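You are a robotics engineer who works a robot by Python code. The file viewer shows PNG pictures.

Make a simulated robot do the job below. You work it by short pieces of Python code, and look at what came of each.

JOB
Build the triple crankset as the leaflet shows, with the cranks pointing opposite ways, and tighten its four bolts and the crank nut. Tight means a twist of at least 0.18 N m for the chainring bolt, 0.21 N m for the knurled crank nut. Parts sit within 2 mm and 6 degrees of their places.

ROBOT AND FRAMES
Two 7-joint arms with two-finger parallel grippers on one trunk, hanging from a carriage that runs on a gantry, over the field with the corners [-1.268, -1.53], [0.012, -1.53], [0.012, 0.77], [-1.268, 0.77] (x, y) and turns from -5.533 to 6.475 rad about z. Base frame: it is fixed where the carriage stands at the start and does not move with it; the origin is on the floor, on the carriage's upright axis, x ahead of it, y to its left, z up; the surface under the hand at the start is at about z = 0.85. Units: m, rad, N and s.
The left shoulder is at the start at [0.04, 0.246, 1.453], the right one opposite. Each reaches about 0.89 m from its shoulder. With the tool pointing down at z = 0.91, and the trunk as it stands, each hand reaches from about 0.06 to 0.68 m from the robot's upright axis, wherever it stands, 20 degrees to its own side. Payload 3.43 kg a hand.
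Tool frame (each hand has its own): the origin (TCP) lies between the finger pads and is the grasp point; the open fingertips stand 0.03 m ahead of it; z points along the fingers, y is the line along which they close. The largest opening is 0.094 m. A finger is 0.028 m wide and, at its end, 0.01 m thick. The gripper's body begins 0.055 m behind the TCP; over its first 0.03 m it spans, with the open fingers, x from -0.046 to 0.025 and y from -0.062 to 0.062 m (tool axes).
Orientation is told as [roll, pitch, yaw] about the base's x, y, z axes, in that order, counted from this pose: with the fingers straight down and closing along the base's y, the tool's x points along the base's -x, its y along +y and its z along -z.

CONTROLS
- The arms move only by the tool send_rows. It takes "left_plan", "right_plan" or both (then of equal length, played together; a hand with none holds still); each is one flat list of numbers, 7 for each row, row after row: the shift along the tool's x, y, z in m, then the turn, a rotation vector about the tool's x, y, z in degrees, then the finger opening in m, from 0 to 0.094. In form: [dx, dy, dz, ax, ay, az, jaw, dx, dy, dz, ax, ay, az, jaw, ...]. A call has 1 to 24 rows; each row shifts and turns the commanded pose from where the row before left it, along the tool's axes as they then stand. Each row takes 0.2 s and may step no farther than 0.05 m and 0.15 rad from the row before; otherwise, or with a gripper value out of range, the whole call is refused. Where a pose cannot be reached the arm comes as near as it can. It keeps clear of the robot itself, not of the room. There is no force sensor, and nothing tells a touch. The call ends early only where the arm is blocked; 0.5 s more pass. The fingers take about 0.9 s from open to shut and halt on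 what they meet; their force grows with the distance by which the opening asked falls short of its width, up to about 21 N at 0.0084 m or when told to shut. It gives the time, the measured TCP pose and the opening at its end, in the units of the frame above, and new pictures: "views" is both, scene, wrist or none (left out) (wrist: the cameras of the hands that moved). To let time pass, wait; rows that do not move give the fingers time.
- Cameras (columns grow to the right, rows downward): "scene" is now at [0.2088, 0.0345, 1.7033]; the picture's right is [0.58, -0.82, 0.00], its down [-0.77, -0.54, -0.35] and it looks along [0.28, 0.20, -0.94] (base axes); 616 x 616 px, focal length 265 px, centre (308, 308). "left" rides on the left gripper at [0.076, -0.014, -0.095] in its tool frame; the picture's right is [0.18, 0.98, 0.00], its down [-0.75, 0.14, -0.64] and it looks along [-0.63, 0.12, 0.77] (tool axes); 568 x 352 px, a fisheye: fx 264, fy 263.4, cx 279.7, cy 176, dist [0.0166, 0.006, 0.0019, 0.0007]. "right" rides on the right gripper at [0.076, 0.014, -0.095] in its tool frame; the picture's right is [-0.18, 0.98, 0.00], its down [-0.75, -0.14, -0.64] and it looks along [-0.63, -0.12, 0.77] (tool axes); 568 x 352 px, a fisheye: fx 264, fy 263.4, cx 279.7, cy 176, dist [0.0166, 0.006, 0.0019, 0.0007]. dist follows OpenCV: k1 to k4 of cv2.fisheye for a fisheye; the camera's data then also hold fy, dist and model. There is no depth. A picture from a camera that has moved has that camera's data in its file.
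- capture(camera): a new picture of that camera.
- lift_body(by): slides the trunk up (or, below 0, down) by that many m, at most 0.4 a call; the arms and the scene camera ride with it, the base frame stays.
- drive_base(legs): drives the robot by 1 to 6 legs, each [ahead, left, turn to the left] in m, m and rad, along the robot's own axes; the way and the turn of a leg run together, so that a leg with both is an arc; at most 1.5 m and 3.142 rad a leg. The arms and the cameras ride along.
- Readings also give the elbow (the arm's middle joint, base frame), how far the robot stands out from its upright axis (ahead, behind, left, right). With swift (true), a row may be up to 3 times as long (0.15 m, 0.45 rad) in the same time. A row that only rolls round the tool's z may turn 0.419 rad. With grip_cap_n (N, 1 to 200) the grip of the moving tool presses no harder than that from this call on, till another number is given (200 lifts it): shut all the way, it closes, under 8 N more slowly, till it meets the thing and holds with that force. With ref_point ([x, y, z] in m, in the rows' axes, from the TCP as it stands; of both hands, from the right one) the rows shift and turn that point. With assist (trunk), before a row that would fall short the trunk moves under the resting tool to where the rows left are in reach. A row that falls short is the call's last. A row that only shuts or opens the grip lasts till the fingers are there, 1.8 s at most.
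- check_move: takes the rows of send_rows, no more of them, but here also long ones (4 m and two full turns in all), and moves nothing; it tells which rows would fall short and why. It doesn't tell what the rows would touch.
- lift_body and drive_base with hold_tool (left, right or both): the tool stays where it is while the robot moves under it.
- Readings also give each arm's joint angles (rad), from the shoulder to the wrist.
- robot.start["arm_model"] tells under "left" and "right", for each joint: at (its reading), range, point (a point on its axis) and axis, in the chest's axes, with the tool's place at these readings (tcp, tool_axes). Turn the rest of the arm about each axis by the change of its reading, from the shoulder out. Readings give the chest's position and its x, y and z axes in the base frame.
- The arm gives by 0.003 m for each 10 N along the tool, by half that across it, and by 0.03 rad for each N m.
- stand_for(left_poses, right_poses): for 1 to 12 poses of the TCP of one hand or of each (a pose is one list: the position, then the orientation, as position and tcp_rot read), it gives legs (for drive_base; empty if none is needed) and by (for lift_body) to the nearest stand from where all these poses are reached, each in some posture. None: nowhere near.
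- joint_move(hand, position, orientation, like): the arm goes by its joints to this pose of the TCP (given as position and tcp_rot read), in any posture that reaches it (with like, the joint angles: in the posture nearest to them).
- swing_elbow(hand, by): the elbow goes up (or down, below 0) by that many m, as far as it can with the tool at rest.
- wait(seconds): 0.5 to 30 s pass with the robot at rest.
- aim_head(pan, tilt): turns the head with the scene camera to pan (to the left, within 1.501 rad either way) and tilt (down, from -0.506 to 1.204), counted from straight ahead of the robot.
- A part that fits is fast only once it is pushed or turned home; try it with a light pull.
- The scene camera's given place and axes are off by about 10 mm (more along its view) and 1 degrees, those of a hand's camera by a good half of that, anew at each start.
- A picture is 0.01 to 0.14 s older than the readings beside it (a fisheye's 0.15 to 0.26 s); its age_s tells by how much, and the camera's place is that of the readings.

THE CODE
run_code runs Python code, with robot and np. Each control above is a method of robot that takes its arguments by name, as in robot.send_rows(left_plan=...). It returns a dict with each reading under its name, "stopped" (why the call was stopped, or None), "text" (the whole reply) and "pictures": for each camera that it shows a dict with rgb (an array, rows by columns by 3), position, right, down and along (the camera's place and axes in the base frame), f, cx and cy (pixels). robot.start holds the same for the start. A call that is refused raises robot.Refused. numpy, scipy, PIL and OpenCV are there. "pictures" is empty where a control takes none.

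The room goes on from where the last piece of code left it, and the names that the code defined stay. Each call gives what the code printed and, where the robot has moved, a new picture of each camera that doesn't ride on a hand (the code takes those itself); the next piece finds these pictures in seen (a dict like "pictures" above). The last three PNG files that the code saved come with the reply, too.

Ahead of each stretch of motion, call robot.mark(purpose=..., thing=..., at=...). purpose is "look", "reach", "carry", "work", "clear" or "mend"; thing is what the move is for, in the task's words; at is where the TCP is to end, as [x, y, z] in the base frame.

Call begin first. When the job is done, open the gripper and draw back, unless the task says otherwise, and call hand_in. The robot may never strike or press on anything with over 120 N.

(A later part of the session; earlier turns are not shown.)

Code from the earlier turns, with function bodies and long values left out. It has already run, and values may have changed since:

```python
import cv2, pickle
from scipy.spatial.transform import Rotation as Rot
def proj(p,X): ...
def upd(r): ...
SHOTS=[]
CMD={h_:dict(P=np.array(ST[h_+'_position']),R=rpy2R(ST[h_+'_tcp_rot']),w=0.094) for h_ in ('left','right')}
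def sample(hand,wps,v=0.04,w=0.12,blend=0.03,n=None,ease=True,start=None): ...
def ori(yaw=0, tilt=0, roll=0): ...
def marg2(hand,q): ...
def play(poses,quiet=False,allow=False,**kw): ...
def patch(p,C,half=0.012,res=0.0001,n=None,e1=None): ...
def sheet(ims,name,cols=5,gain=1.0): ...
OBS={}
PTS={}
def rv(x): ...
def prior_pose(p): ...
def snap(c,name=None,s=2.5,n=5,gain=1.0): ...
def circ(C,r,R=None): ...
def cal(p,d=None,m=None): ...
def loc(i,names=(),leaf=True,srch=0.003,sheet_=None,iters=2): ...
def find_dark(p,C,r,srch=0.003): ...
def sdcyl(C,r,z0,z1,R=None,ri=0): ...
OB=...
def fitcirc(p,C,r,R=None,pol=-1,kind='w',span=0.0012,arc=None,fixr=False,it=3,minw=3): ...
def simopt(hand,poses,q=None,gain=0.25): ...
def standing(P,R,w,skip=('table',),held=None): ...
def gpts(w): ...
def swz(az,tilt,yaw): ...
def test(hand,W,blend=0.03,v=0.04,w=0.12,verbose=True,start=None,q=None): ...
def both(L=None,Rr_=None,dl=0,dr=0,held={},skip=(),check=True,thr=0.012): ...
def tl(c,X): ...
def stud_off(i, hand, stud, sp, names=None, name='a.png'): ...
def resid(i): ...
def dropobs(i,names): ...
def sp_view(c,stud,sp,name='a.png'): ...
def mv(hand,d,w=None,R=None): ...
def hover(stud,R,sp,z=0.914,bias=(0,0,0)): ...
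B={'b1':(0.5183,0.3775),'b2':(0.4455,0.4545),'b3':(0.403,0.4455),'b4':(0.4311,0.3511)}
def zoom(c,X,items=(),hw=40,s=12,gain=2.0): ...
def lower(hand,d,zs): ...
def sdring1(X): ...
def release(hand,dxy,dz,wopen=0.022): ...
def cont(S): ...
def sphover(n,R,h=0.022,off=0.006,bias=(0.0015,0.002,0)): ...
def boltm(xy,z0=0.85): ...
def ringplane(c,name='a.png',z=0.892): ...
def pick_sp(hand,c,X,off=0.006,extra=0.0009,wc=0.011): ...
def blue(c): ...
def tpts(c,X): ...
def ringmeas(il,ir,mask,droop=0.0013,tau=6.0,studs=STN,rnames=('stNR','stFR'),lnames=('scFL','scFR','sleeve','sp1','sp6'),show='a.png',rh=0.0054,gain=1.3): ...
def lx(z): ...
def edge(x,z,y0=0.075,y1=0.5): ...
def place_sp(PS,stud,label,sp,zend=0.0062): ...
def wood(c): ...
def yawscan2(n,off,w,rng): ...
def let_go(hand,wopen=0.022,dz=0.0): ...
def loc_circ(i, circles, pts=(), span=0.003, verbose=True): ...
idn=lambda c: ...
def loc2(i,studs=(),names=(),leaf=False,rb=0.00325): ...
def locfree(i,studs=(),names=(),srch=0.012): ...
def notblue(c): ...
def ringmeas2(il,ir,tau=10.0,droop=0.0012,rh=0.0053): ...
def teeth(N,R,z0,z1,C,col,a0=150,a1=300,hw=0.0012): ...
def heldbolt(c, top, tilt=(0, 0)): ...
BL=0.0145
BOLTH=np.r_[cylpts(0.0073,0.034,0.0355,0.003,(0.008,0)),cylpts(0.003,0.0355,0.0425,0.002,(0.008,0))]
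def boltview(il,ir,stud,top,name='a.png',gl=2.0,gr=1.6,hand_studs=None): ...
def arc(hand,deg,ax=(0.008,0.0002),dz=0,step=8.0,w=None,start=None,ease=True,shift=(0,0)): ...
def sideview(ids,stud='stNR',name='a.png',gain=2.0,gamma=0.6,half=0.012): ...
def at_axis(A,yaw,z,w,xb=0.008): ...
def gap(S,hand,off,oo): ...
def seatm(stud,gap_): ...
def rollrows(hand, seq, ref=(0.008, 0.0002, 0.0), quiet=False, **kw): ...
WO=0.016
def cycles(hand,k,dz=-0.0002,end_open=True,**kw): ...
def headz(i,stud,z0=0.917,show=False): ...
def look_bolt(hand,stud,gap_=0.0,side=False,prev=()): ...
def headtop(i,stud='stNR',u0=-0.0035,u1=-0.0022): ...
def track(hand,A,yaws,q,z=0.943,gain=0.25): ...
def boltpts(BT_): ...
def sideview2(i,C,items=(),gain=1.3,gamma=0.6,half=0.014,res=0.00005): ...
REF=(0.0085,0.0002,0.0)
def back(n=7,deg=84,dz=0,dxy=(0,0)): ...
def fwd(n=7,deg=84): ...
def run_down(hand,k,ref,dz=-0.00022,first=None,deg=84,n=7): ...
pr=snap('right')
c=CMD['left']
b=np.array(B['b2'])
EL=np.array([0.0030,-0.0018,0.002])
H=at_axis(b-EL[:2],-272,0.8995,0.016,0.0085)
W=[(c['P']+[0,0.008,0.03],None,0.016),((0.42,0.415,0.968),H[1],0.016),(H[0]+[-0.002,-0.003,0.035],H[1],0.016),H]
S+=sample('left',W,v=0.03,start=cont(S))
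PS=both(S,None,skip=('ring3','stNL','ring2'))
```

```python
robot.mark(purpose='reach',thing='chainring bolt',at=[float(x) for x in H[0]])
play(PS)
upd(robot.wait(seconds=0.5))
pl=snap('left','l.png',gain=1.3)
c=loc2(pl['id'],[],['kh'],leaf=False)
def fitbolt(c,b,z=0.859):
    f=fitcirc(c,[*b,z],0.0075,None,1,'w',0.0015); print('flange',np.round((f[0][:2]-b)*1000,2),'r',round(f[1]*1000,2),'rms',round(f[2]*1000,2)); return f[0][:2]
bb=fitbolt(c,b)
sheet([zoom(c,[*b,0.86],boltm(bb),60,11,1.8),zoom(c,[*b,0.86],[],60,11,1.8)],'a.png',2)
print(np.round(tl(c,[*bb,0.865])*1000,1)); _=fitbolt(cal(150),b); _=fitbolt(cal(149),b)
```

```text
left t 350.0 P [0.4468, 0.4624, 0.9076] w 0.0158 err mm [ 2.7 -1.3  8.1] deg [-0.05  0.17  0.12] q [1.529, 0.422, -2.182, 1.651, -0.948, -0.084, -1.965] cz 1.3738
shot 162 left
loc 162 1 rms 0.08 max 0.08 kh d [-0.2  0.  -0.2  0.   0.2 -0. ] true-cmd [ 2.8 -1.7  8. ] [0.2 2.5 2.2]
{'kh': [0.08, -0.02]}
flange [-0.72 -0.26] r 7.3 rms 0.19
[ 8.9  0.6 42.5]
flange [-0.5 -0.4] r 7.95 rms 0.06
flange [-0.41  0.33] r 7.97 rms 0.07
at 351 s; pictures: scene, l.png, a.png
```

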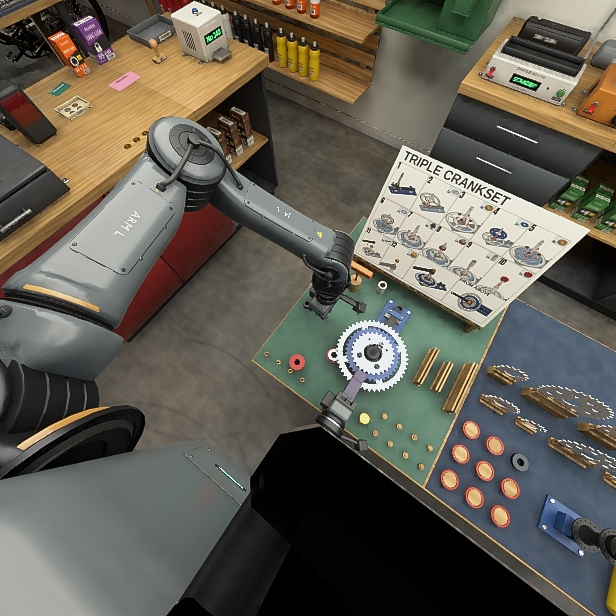

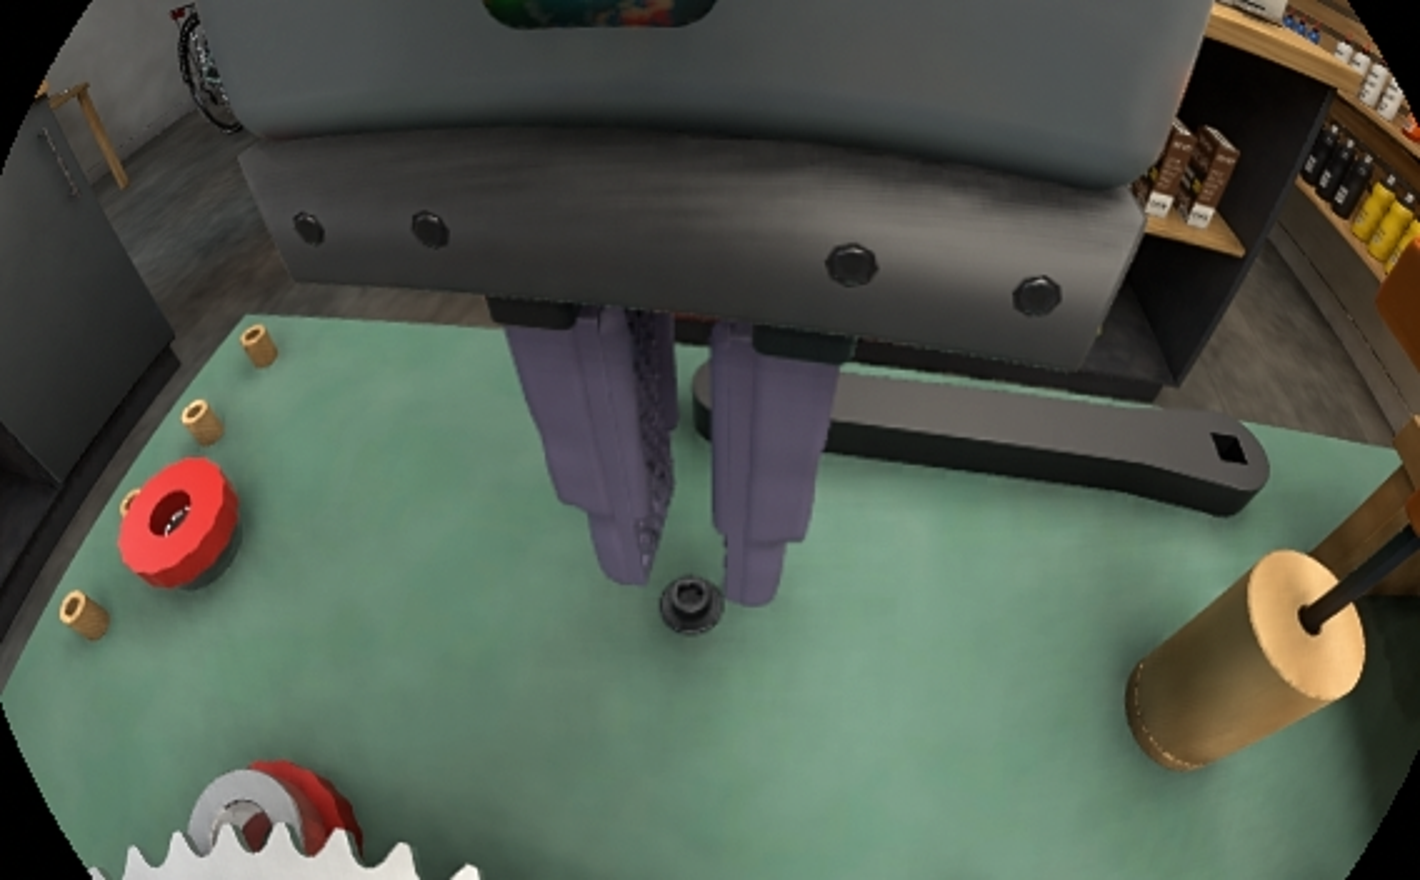

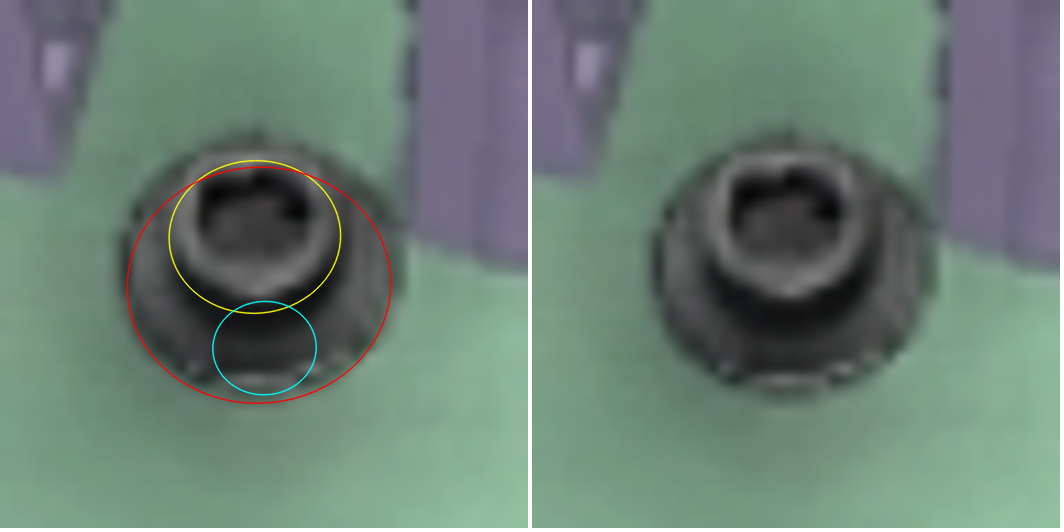

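```python
CMD['left']['P']=CMD['left']['P']+[0,0,0.0044]
play({'left':lower('left',(-0.0002,0.0003),(-0.005,-0.010,-0.0135))})
upd(robot.wait(seconds=0.5))
pl=snap('left')
c=loc2(pl['id'],[],['kh'],leaf=False)
def fitbolt(c,b,z=0.859):
    f=fitcirc(c,[*b,z-0.0005],0.0079,None,1,'w',0.0012,fixr=True); print('flange',np.round((f[0][:2]-b)*1000,2),'rms',round(f[2]*1000,2)); return f[0][:2]
bb=fitbolt(c,b)
sheet([zoom(c,[*b,0.86],boltm(bb),60,11,1.8),zoom(c,[*b,0.86],[],60,11,1.8)],'a.png',2)
print(np.round(tl(c,[*bb,0.865])*1000,1))
```

```text
left t 351.4 P [0.447, 0.4607, 0.8913] w 0.0158 err mm [ 3.1 -3.3  0.9] deg [-0.05  0.17  0.12] q [1.499, 0.408, -2.19, 1.618, -0.927, -0.094, -1.979] cz 1.3738
shot 163 left
loc 163 1 rms 0.12 max 0.12 kh d [ 0.1  0.4  0.4 -0.1 -0.3  0.3] true-cmd [ 2.2 -2.6  2.2] [-0.6  2.7  3.6]
{'kh': [-0.05, 0.11]}
flange [-0.93  0.41] rms 0.2
[ 7.6  0.2 27.6]
at 352 s; pictures: scene, a.png
```

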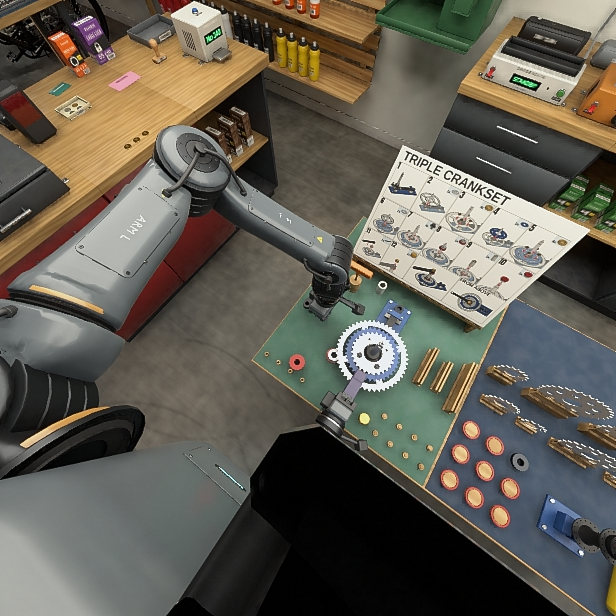

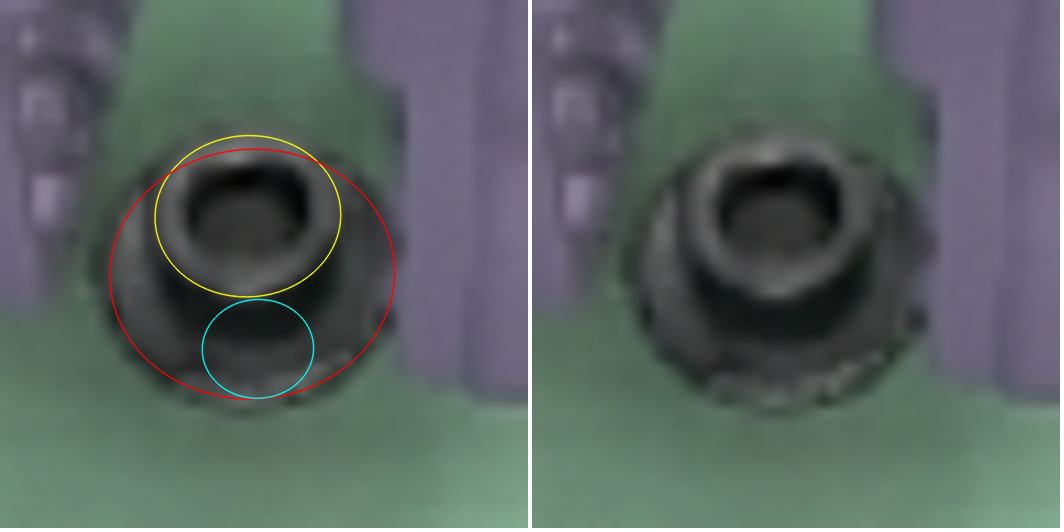

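```python
S=lower('left',(0.0,0.0007),(-0.0024,)); S+=[S[-1]]+[(S[-1][0],S[-1][1],0.0)]
play({'left':S})
upd(robot.wait(seconds=0.5))
pl=snap('left')
c=loc2(pl['id'],[],['kh'],leaf=False)
T=tl(c,[*bb,0.865]); print(np.round(T*1000,1))
BT=np.array([0.0085,0.0002,0.0248])
def heldzoom(i,BT_,ref=BT,gain=2.2):
    c=cal(i); M=c['P']+c['R']@np.array([0.0085,0,0.031]); return [zoom(c,M,heldbolt(c,BT_),60,11,gain),zoom(c,M,[],60,11,gain)]
sheet(heldzoom(pl['id'],BT)+heldzoom(151,BT),'a.png',2)
```

```text
left t 353.1 P [0.4474, 0.463, 0.8891] w 0.0124 err mm [ 3.5 -1.7  1.1] deg [-0.05  0.17  0.12] q [1.494, 0.41, -2.194, 1.611, -0.922, -0.094, -1.986] cz 1.3738
shot 164 left
loc 164 1 rms 0.16 max 0.16 kh d [-0.   0.6  0.4 -0.1 -0.3  0.4] true-cmd [ 2.8 -1.8  1.8] [-0.7  2.1  2.9]
{'kh': [-0.0, 0.16]}
[ 9.   0.7 24.8]
at 354 s; pictures: scene, a.png
```

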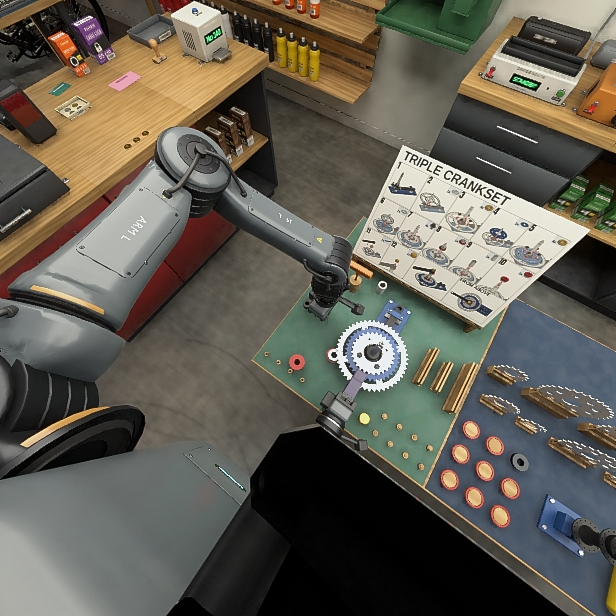

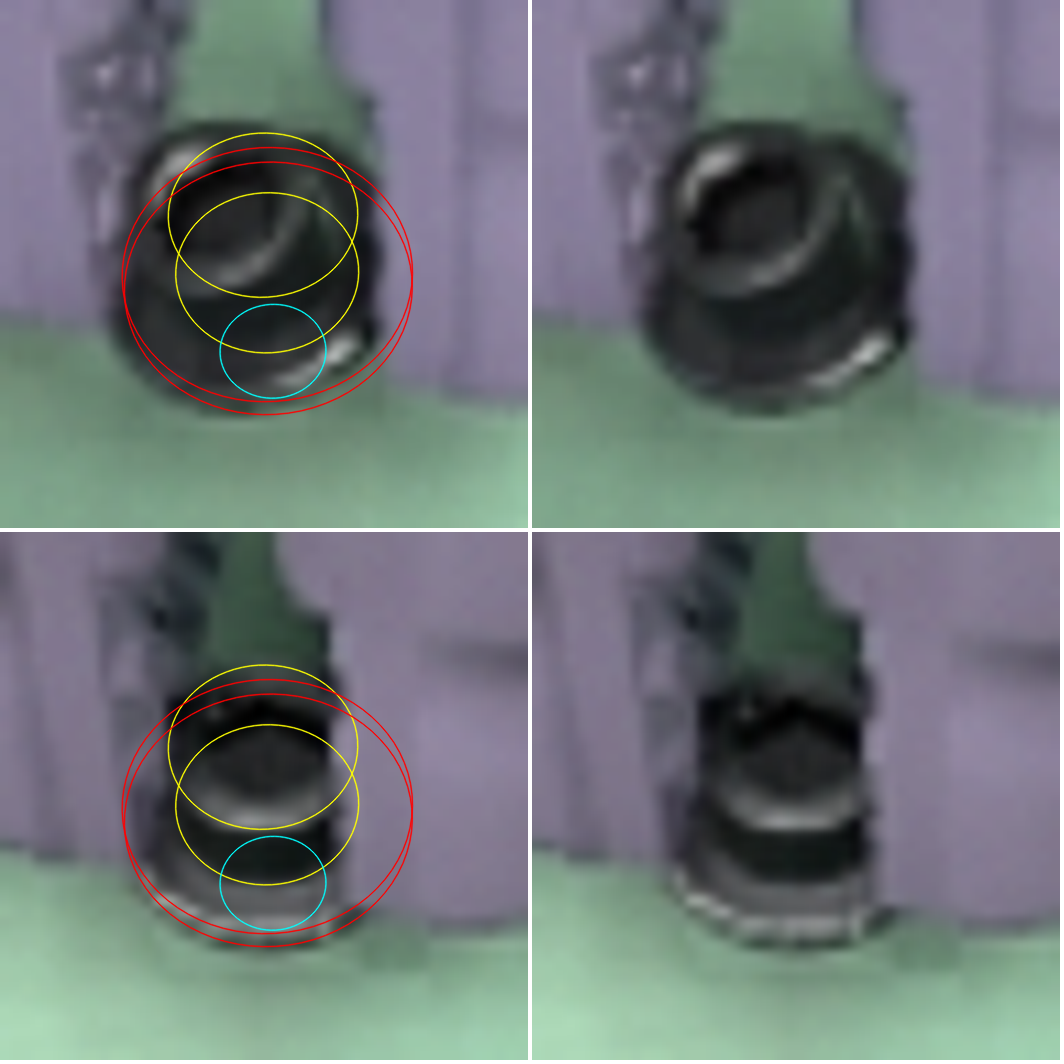

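```python
def heldbolt(c,top,tilt=(0,0)):
    Rb=c['R']@rv(np.radians([tilt[0],tilt[1],0])); T=c['P']+c['R']@np.array(top)
    return [(circ(T+Rb@[0,0,z],r_,Rb),col) for z,r_,col in ((0,0.0046,(255,255,0)),(0,0.003,(255,255,0)),(0.0062,0.0046,(255,128,0)),(0.0063,0.0078,(255,0,0)),(0.0073,0.0078,(255,0,0)),(0.0152,0.0024,(0,255,255)))]
def hz(i,top,tilt,gain=2.5,s=11):
    c=cal(i); M=c['P']+c['R']@np.array([0.0085,0,0.031]); return zoom(c,M,heldbolt(c,np.array(top)/1000,tilt) if top is not None else [],60,s,gain)
sheet([hz(164,None,0,3),hz(164,(8.3,1.9,24.3),(10,0)),hz(164,(8.3,1.9,24.3),(15,0)),hz(164,(8.3,1.9,24.3),(20,0)),hz(151,(8.5,0.2,24.8),(0,0)),hz(163,(7.6,0.4,27.4),(0,0))],'a.png',3)
```

```text
at 354 s; pictures: a.png
```

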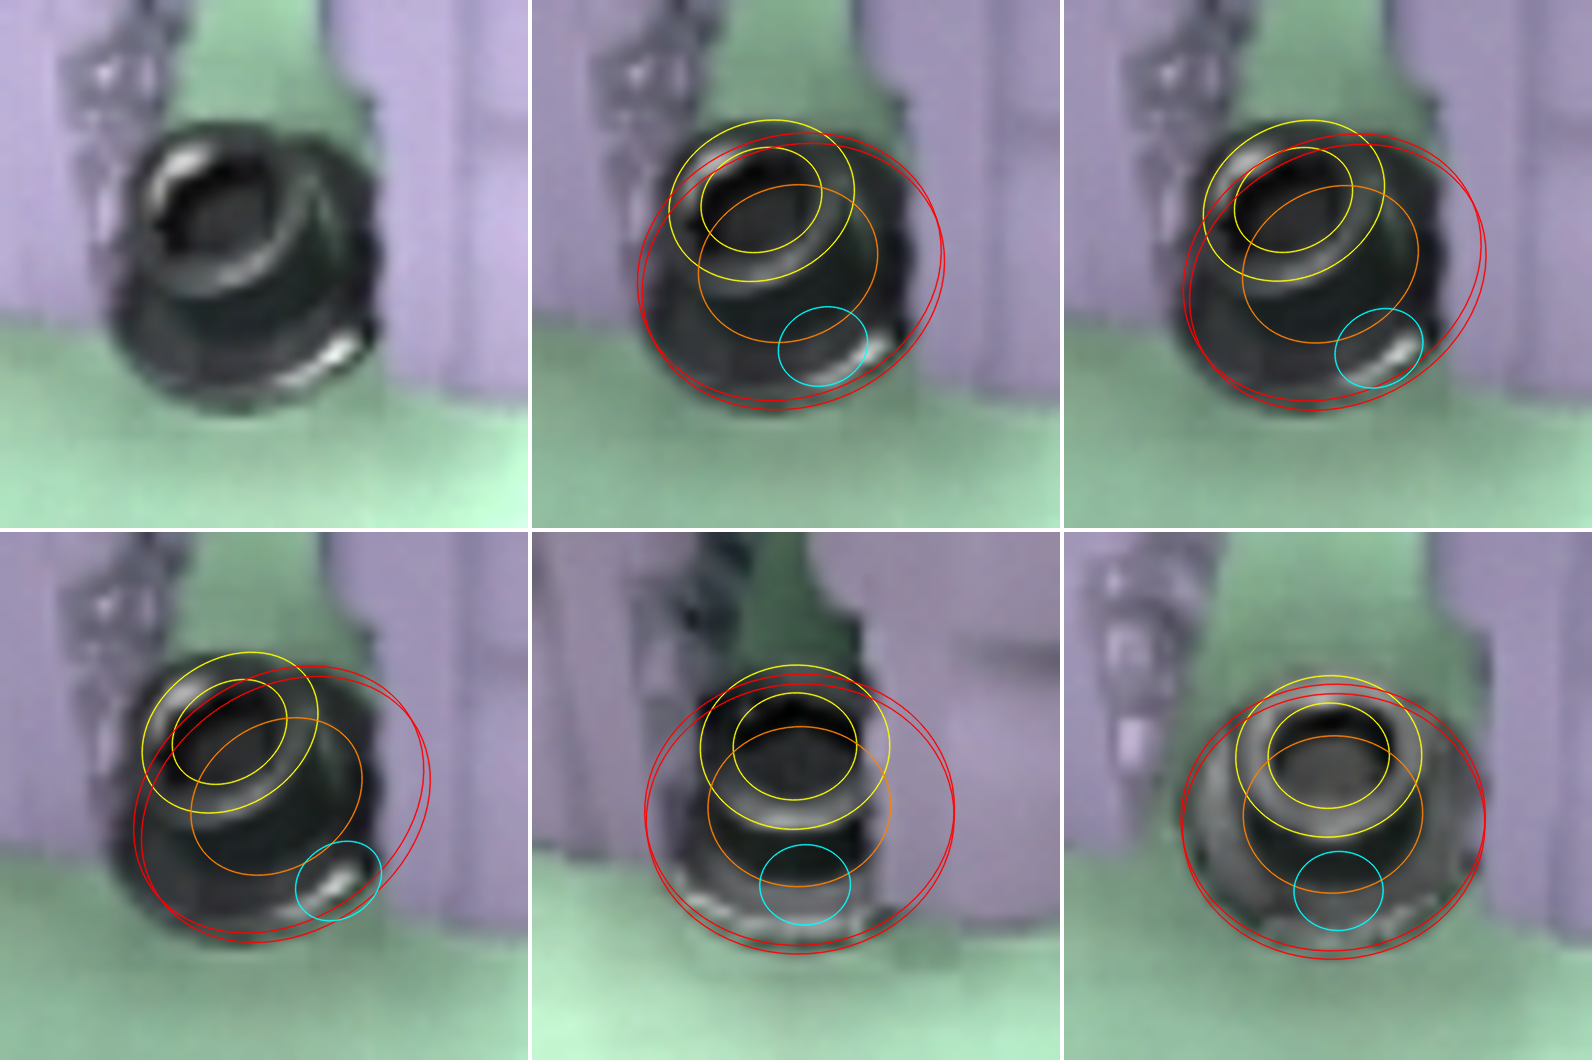

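```python
sheet([hz(164,(8.8,2.4,24.3),(14,-3)),hz(164,(8.7,2.4,24.3),(14,0)),hz(164,(8.8,2.5,24.3),(17,-3))],'a.png',3)
BT=np.array([0.0088,0.0024,0.0243]); TILT=(14,-2)
Rb=rv(np.radians([TILT[0],TILT[1],0])); TIPt=BT+Rb@[0,0,BL]
def tilted(yaw,tip): 
    R=ori(yaw)@Rb.T; return (np.array(tip)-R@TIPt,R,0.0)
for yaw in (-273,-280,-290,-300,-315):
    P,R,w=tilted(yaw,np.r_[PTS['stFL'][:2],0.9040]); G,lab=gpts(0.012); X=P+G@R.T
    print(yaw,np.round(P,4),'lowest',round(X[:,2].min(),4),standing(P,R,0.012,skip=('table','ring3','stFL','ring2','hub')),standing(P,R,0.019,skip=('table','ring3','stFL','ring2','hub'))[0])
    q=simopt('left',sample('left',[(P+[0,0.05,0.06],R,0),(P,R,0)]))[-1]; print('    ',np.round(q,2),np.round(marg2('left',q).min(),2))
```

```text
-273 [0.4528 0.3201 0.9412] lowest 0.9076 (np.float64(0.008903207058292562), 'square', np.str_('rail')) 0.008903207058292562
     [ 1.51  0.04 -2.07  1.26 -1.13  0.33 -1.94] 0.22
-280 [0.4538 0.3189 0.9412] lowest 0.9076 (np.float64(0.011130827455812065), 'square', np.str_('rail')) 0.011130827455812065
     [ 1.52  0.   -2.1   1.24 -1.13  0.35 -2.05] 0.18
-290 [0.4551 0.3171 0.9412] lowest 0.9076 (np.float64(0.013637855723675483), 'square', np.str_('rail')) 0.013637855723675483
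     [ 1.51 -0.03 -2.1   1.19 -1.18  0.34 -2.24] 0.15
-300 [0.456  0.3151 0.9412] lowest 0.9076 (np.float64(0.015374293044281737), 'square', np.str_('rail')) 0.015374293044281737
     [ 1.5  -0.07 -2.1   1.16 -1.23  0.33 -2.42] 0.11
-315 [0.4567 0.3119 0.9412] lowest 0.9076 (np.float64(0.01601289816385987), 'thread', np.str_('cam')) 0.015399874121612658
     [ 1.5  -0.12 -2.11  1.13 -1.26  0.3  -2.67] 0.06
at 354 s; pictures: a.png
```

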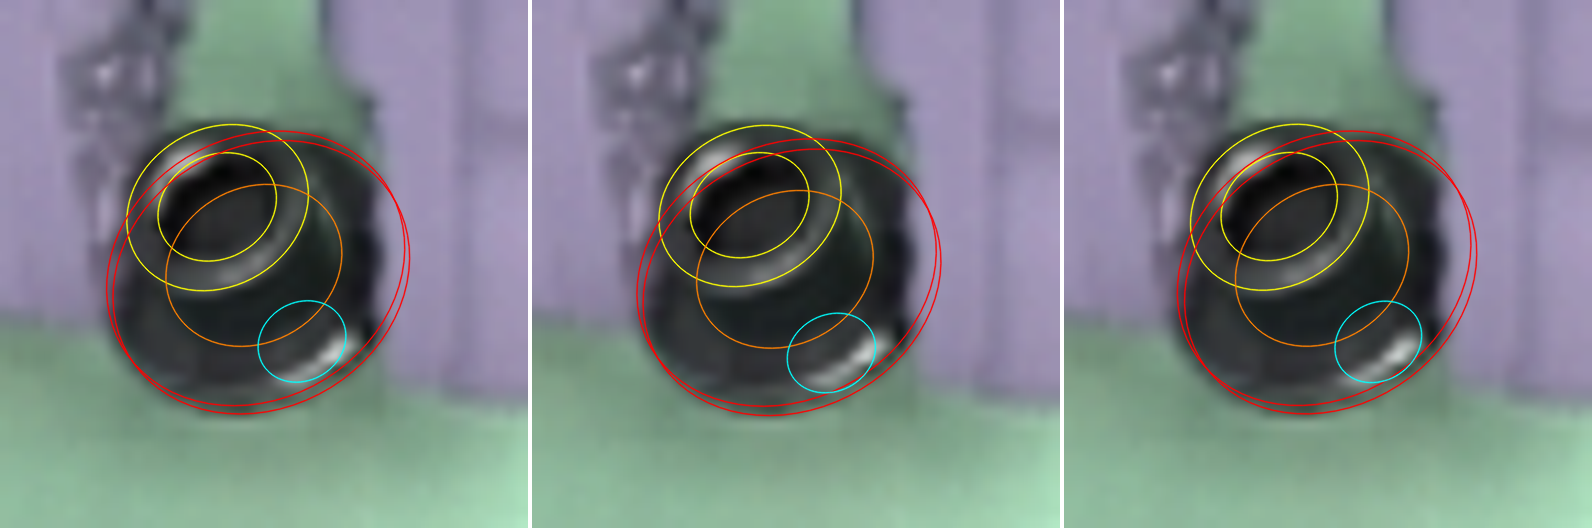

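```python
del OB['b2']
BT=np.array([0.0091,0.0023,0.0238]); TIPt=BT+Rb@[0,0,BL]
EL=np.array([0.0030,-0.0015,0.0015])
H=tilted(-275,np.r_[PTS['stFL'][:2],0.9125]-EL); c=CMD['left']
held=BT+(BOLTH-np.array([0.008,0,0.028]))@Rb.T
W=[(c['P']+[0,0,0.035],None,0),((0.452,0.40,0.970),ori(-274)@rv(np.radians([-8,1,0])),0),(H[0]+[0.002,0.008,0.018],H[1],0),H]
S=sample('left',W,v=0.028,w=0.1)
PS=both(S,None,held={'left':held},skip=('table','stFL'))
robot.mark(purpose='carry',thing='chainring bolt',at=[float(x) for x in H[0]])
play(PS)
upd(robot.wait(seconds=0.5))
pl=snap('left','l.png',gain=1.5); pr=snap('right')
```

```text
left 9 rows; near: {'ring3': (0.003, 'held', 9), 'ring2': (0.011, 'held', 9)}
every row is in reach
left t 355.9 P [0.4533, 0.3205, 0.947] w 0.0124 err mm [ 3.4 -1.1 -0.7] deg [ 0.14 -0.09  0.19] q [1.515, 0.026, -2.068, 1.255, -1.141, 0.333, -1.976] cz 1.3738
shot 165 left
shot 166 right
at 356 s; pictures: scene, l.png
```

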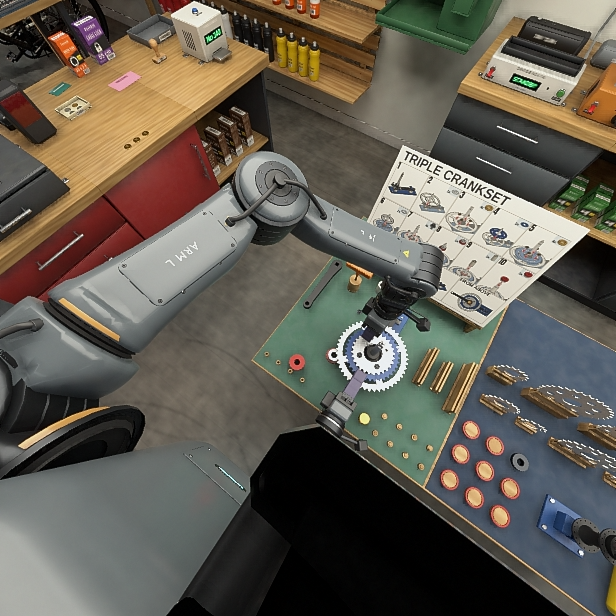

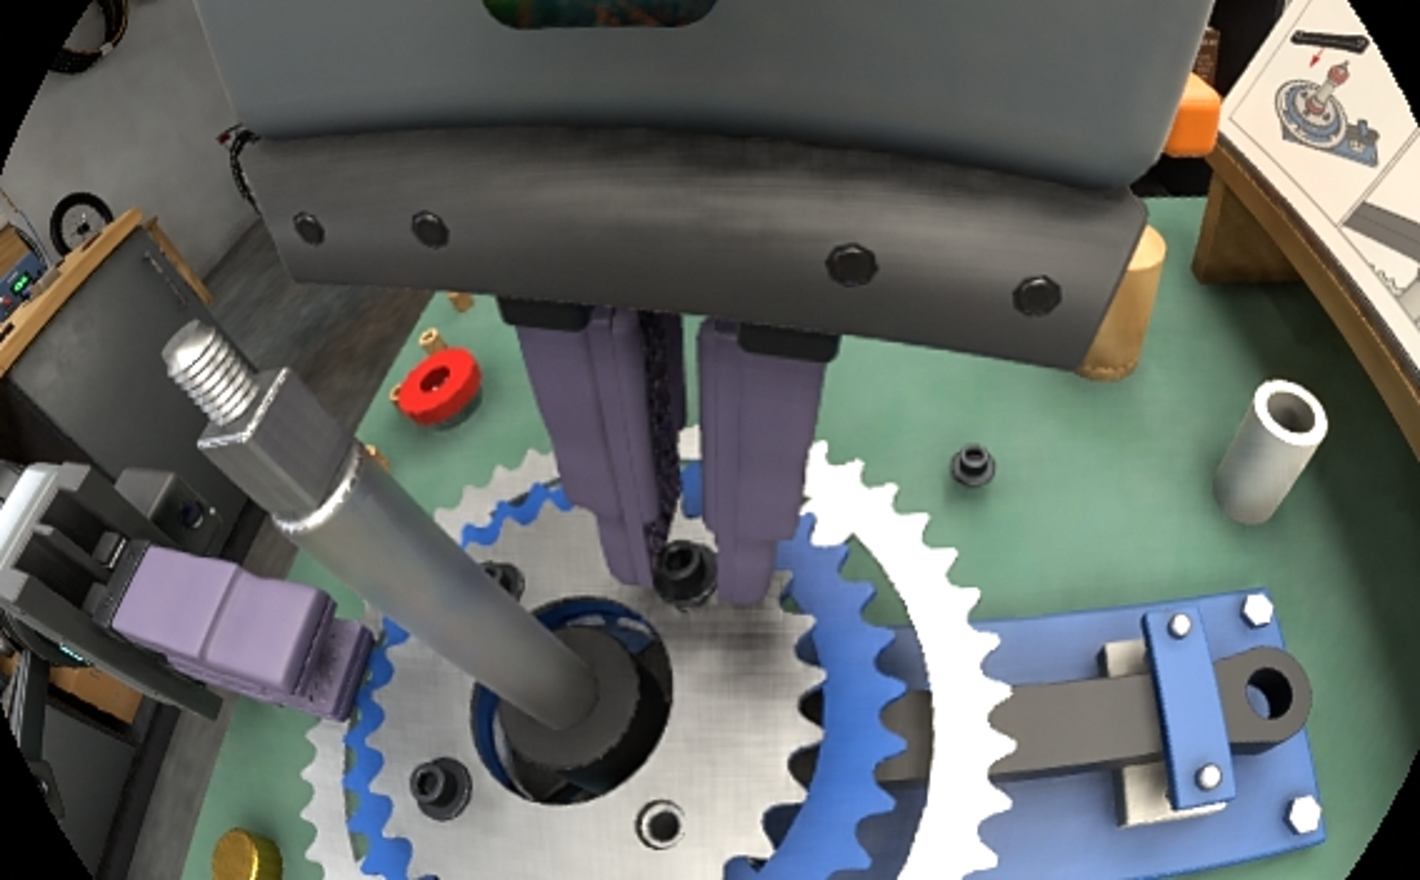

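```python
print([k for k in PTS if not k.startswith('L')])
def loc3(i,studs=(),bolts=(),names=(),leaf=False):
    import io,contextlib
    p=SHOTS[i]; prior_pose(p)
    for n in OBS: OBS[n].pop(i,None)
    for it in range(3):
        c=cal(i)
        for n in studs:
            f=find_dark(c,PTS[n],0.00325,0.003); f=f and fitcirc(c,f[0],0.00325,None,1,'w',0.0007)
            if f: OBS[n][i]=proj(c,f[0])[0]
        for n in bolts:
            k='fl'+n[2:]; PTS[k]=np.r_[PTS[n][:2],0.9087]; OBS.setdefault(k,{})
            f=fitcirc(c,PTS[k],0.0079,None,1,'w',0.002 if it==0 else 0.001,fixr=True)
            if f and f[2]<0.0003: OBS[k][i]=proj(c,f[0])[0]
        if it<2:
            with contextlib.redirect_stdout(io.StringIO()): loc(i,names,leaf,iters=1)
        else: c=loc(i,names,leaf,iters=1)
    resid(i); return c
def tiltview(il,ir,stud,studs,bolts,names):
    c=loc3(il,studs,bolts,names); X=c['P']+c['R']@TIPt; d=PTS[stud]-X; print('stud - tip',np.round(d*1000,2),'bolt axis',np.round(np.degrees((c['R']@Rb)[:2,2]),1))
    si=[(circ(PTS[stud],0.0032),(0,255,0)),(circ(PTS[stud]+[0,0,0.001],0.0053),(0,255,0))]; it=heldbolt(c,BT,TILT)+si
    M=c['P']+c['R']@(BT+[0,0,0.008]); ims=[zoom(c,M,it,60,11,2),zoom(c,M,[],60,11,2)]
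    if ir is not None:
        c2=loc3(ir,[],[],[],True); C=np.r_[PTS[stud][:2],0.917]; ims+=[sideview2(ir,C,it),sideview2(ir,C)]
    sheet(ims,'a.png',2); return c,d
c,d=tiltview(165,166,'stFL',['stFR'],['stNR'],['scFL','scFR','sleeve'])
```

```text
['stFL', 'stNL', 'stNR', 'stFR', 'scNL', 'scFL', 'scFR', 'sp1', 'sp2', 'cupS', 'sleeve', 'scNR', 'kh', 'sp3', 'sp4', 'sp5', 'sp6', 'sp7', 'p8', 'nut', 'sp2b']
loc 165 5 rms 0.27 max 0.43 stFR d [ 1.2 -0.7 -0.5 -0.4 -0.9 -0.5] true-cmd [ 4.3 -1.5 -1.1] [ 1.1 -3.3  3.9]
{'stFR': [0.06, 0.43], 'scFL': [-0.02, -0.11], 'scFR': [-0.18, -0.21], 'sleeve': [-0.02, 0.0], 'flNR': [-0.11, -0.29]}
stud - tip [-1.44 -0.03 -2.85] bolt axis [0.2 0.1]
loc 166 21 rms 0.14 max 0.47 L16 d [-1.1  0.9 -0.8 -0.  -0.3  1.5] true-cmd [-0.4  3.6  1.2] [2.8 0.2 0.5]
{}
at 356 s; pictures: a.png
```

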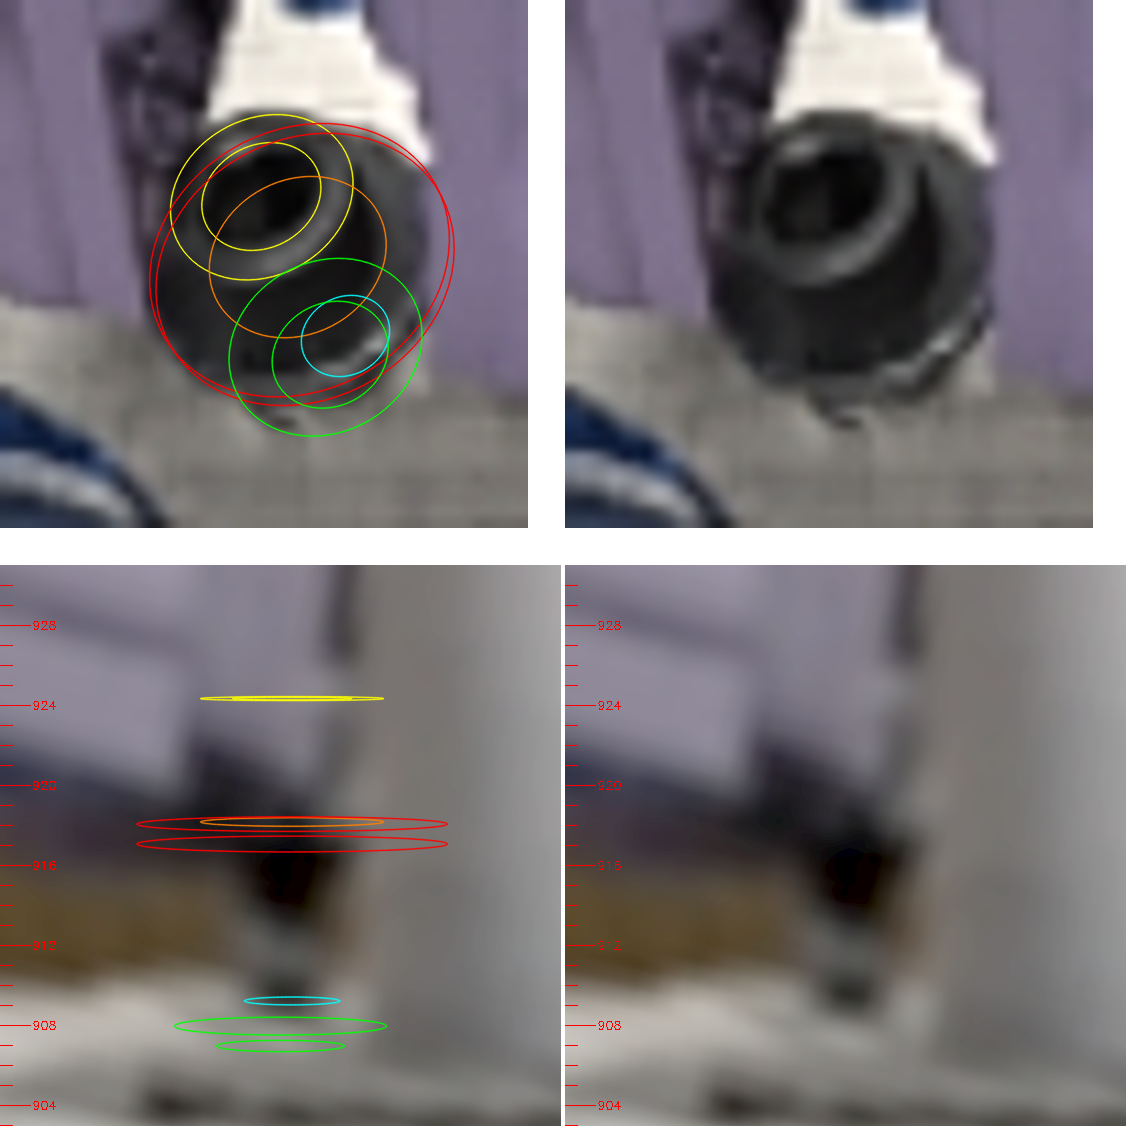

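```python
play({'left':lower('left',(-0.0010,0.0),(-0.001,-0.0012))})
upd(robot.wait(seconds=0.5))
pl=snap('left'); pr=snap('right')
c,d=tiltview(pl['id'],pr['id'],'stFL',['stFR'],['stNR'],['scFL','scFR','sleeve'])
```

```text
left t 356.8 P [0.4517, 0.3203, 0.9468] w 0.0124 err mm [ 2.8 -1.3  0.3] deg [ 0.14 -0.09  0.3 ] q [1.515, 0.031, -2.068, 1.262, -1.141, 0.328, -1.972] cz 1.3738
shot 167 left
shot 168 right
loc 167 5 rms 0.30 max 0.44 stFR d [ 0.8  0.2 -0.6 -0.  -1.  -0.2] true-cmd [ 4.1 -1.1  0.3] [ 1.6 -2.   4.7]
{'stFR': [0.15, 0.41], 'scFL': [0.02, -0.01], 'scFR': [-0.19, -0.3], 'sleeve': [0.01, 0.02], 'flNR': [-0.24, -0.29]}
stud - tip [-0.22 -0.4  -3.07] bolt axis [0.1 0.1]
loc 168 21 rms 0.12 max 0.34 L16 d [-1.1  0.9 -0.8 -0.1 -0.3  1.5] true-cmd [-0.4  3.5  1.1] [2.7 0.3 0.5]
{}
at 357 s; pictures: scene, a.png
```

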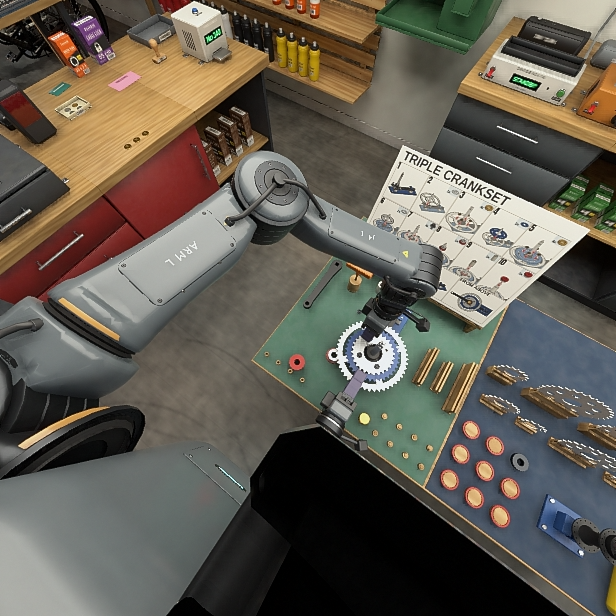

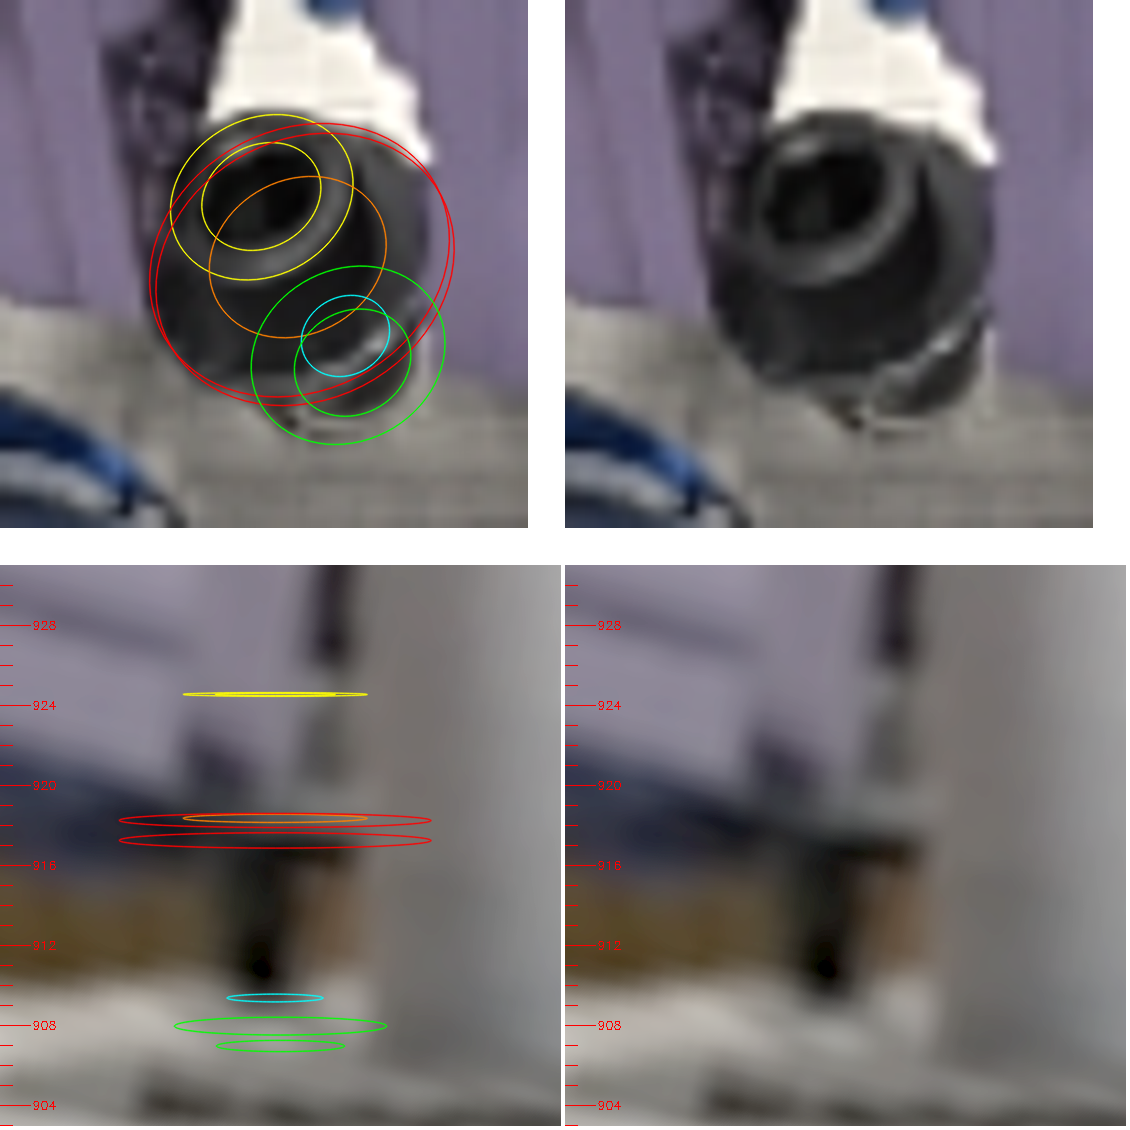

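```python
play({'left':lower('left',(-0.0001,-0.0003),(-0.0025,-0.0045,-0.0056))})
upd(robot.wait(seconds=0.5))
pl=snap('left'); pr=snap('right')
c,d=tiltview(pl['id'],pr['id'],'stFL',['stFR'],['stNR'],['scFL','scFR','sleeve'])
```

```text
left t 358.2 P [0.4531, 0.3193, 0.9428] w 0.0124 err mm [ 4.3 -2.   1.9] deg [ 0.25 -0.16  0.3 ] q [1.504, 0.026, -2.073, 1.253, -1.134, 0.325, -1.976] cz 1.3738
shot 169 left
shot 170 right
loc 169 5 rms 0.34 max 0.65 stFR d [ 0.5  0.7 -0.9 -0.3 -0.3 -1. ] true-cmd [ 3.8 -1.3  0.6] [ 3.5 -2.5  4.5]
{'stFR': [0.16, 0.63], 'scFL': [0.0, -0.09], 'scFR': [-0.24, -0.26], 'sleeve': [0.04, -0.04], 'flNR': [-0.13, -0.11]}
stud - tip [ 0.16 -0.02  2.21] bolt axis [0.1 0.2]
loc 170 22 rms 0.13 max 0.34 L16 d [-1.2  0.9 -0.8 -0.  -0.4  1.7] true-cmd [-0.4  3.6  1.1] [2.9 0.1 0.6]
{}
at 359 s; pictures: scene, a.png
```

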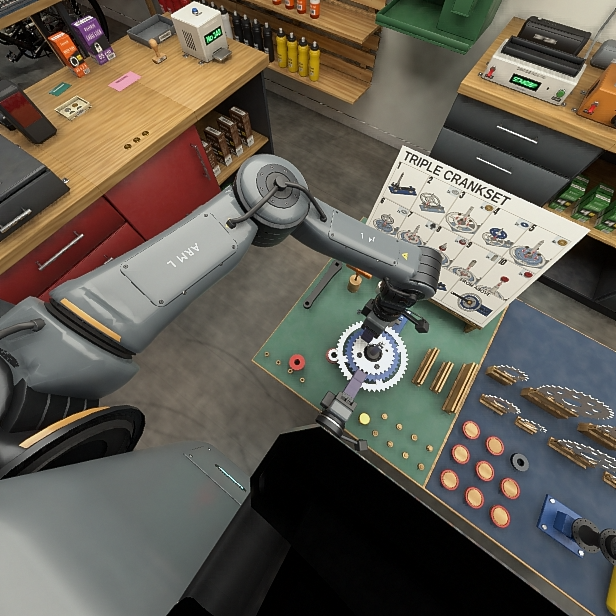

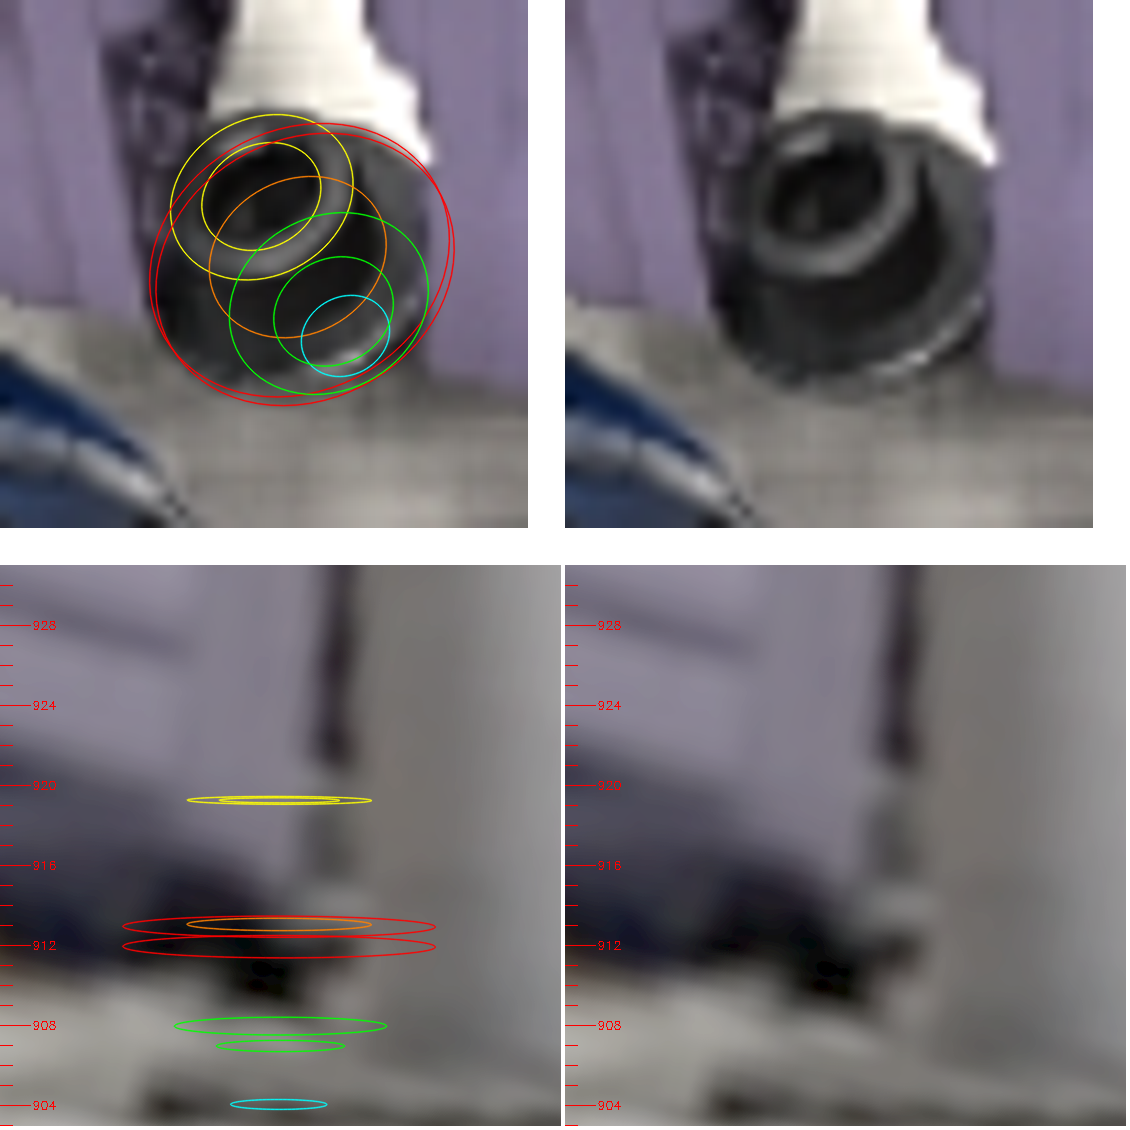

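```python
c=CMD['left']; EL=np.array([0.0035,-0.0013,0.001]); AXC=PTS['stFL'][:2]-EL[:2]
G_=at_axis(AXC,-272,0.9428,0.019,0.0087)
S=[(c['P']+[0,0,0.0006],c['R'],0.019)]*3
piv=np.array([0.009,0.001,0.029]); p0=S[-1][0]+c['R']@piv; p1=G_[0]+G_[1]@piv; dv=Rot.from_matrix(c['R'].T@G_[1]).as_rotvec()
for t in (0.15,0.42,0.7,0.92,1.0):
    R=c['R']@rv(dv*t); S.append((p0+(p1-p0)*t-R@piv,R,0.019))
print(np.round((p1-p0)*1000,1))
PS=both(S,None,skip=('stFL','ring2','hub'))
robot.mark(purpose='mend',thing='chainring bolt',at=[float(x) for x in G_[0]])
play(PS)
def look_bolt(hand,stud,studs=(),bolts=(),names=(),prev=(),wait=True):
    if wait: upd(robot.wait(seconds=0.5))
    p=snap(hand); c=loc3(p['id'],studs,bolts,names); print('stud in tool',np.round(tl(c,PTS[stud])*1000,1))
    ims=[]
    for i in list(prev)+[p['id']]:
        im=patch(cal(i),np.r_[PTS[stud][:2],0.9155],0.012,0.00006); im=(255*np.clip(im/255.*2.0,0,1)**0.7).astype(np.uint8); n=im.shape[0]//2
        cv2.circle(im,(n,n),int(4.6/0.06),(255,255,0),1); cv2.drawMarker(im,(n,n),(255,0,0),cv2.MARKER_CROSS,20,1); cv2.putText(im,str(i),(5,14),0,0.5,(0,255,0),1); ims.append(im)
    sheet(ims,'b.png',4); return p['id']
i=look_bolt('left','stFL',['stFR'],['stNR'],['scFL','scFR','sleeve'])
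pr=snap('right'); c2=loc3(pr['id'],[],[],[],True); sheet([sideview2(pr['id'],np.r_[PTS['stFL'][:2],0.917])],'a.png',1)
```

```text
[-0.2 -0.1 -0.1]
left 8 rows; near: {'ring3': (-0.0005, 'tip', 3), 'square': (0.0066, 'rail', 8), 'thread': (0.0079, 'housing', 8), 'spindle': (0.0068, 'rail', 8)}
every row is in reach
left t 360.8 P [0.443, 0.3199, 0.9432] w 0.0192 err mm [ 1.9 -1.   0.4] deg [0.23 0.16 0.24] q [1.529, 0.091, -2.058, 1.506, -1.08, -0.009, -1.752] cz 1.3738
shot 171 left
loc 171 5 rms 0.48 max 0.87 scFR d [ 1.8  0.3 -0.7  0.2 -1.2  0.1] true-cmd [ 3.  -1.3 -0.5] [3.8 2.1 3.9]
{'stFR': [0.03, 0.36], 'scFL': [-0.03, 0.02], 'scFR': [-0.08, -0.87], 'sleeve': [-0.02, 0.06], 'flNR': [-0.28, -0.4]}
stud in tool [ 8.8 -0.3 35.3]
shot 172 right
loc 172 22 rms 0.10 max 0.18 L40 d [-1.1  0.6 -0.8  0.2 -0.4  0.7] true-cmd [-0.4  3.3  1.1] [3.1 0.1 1.1]
{}
at 361 s; pictures: scene, b.png, a.png
```

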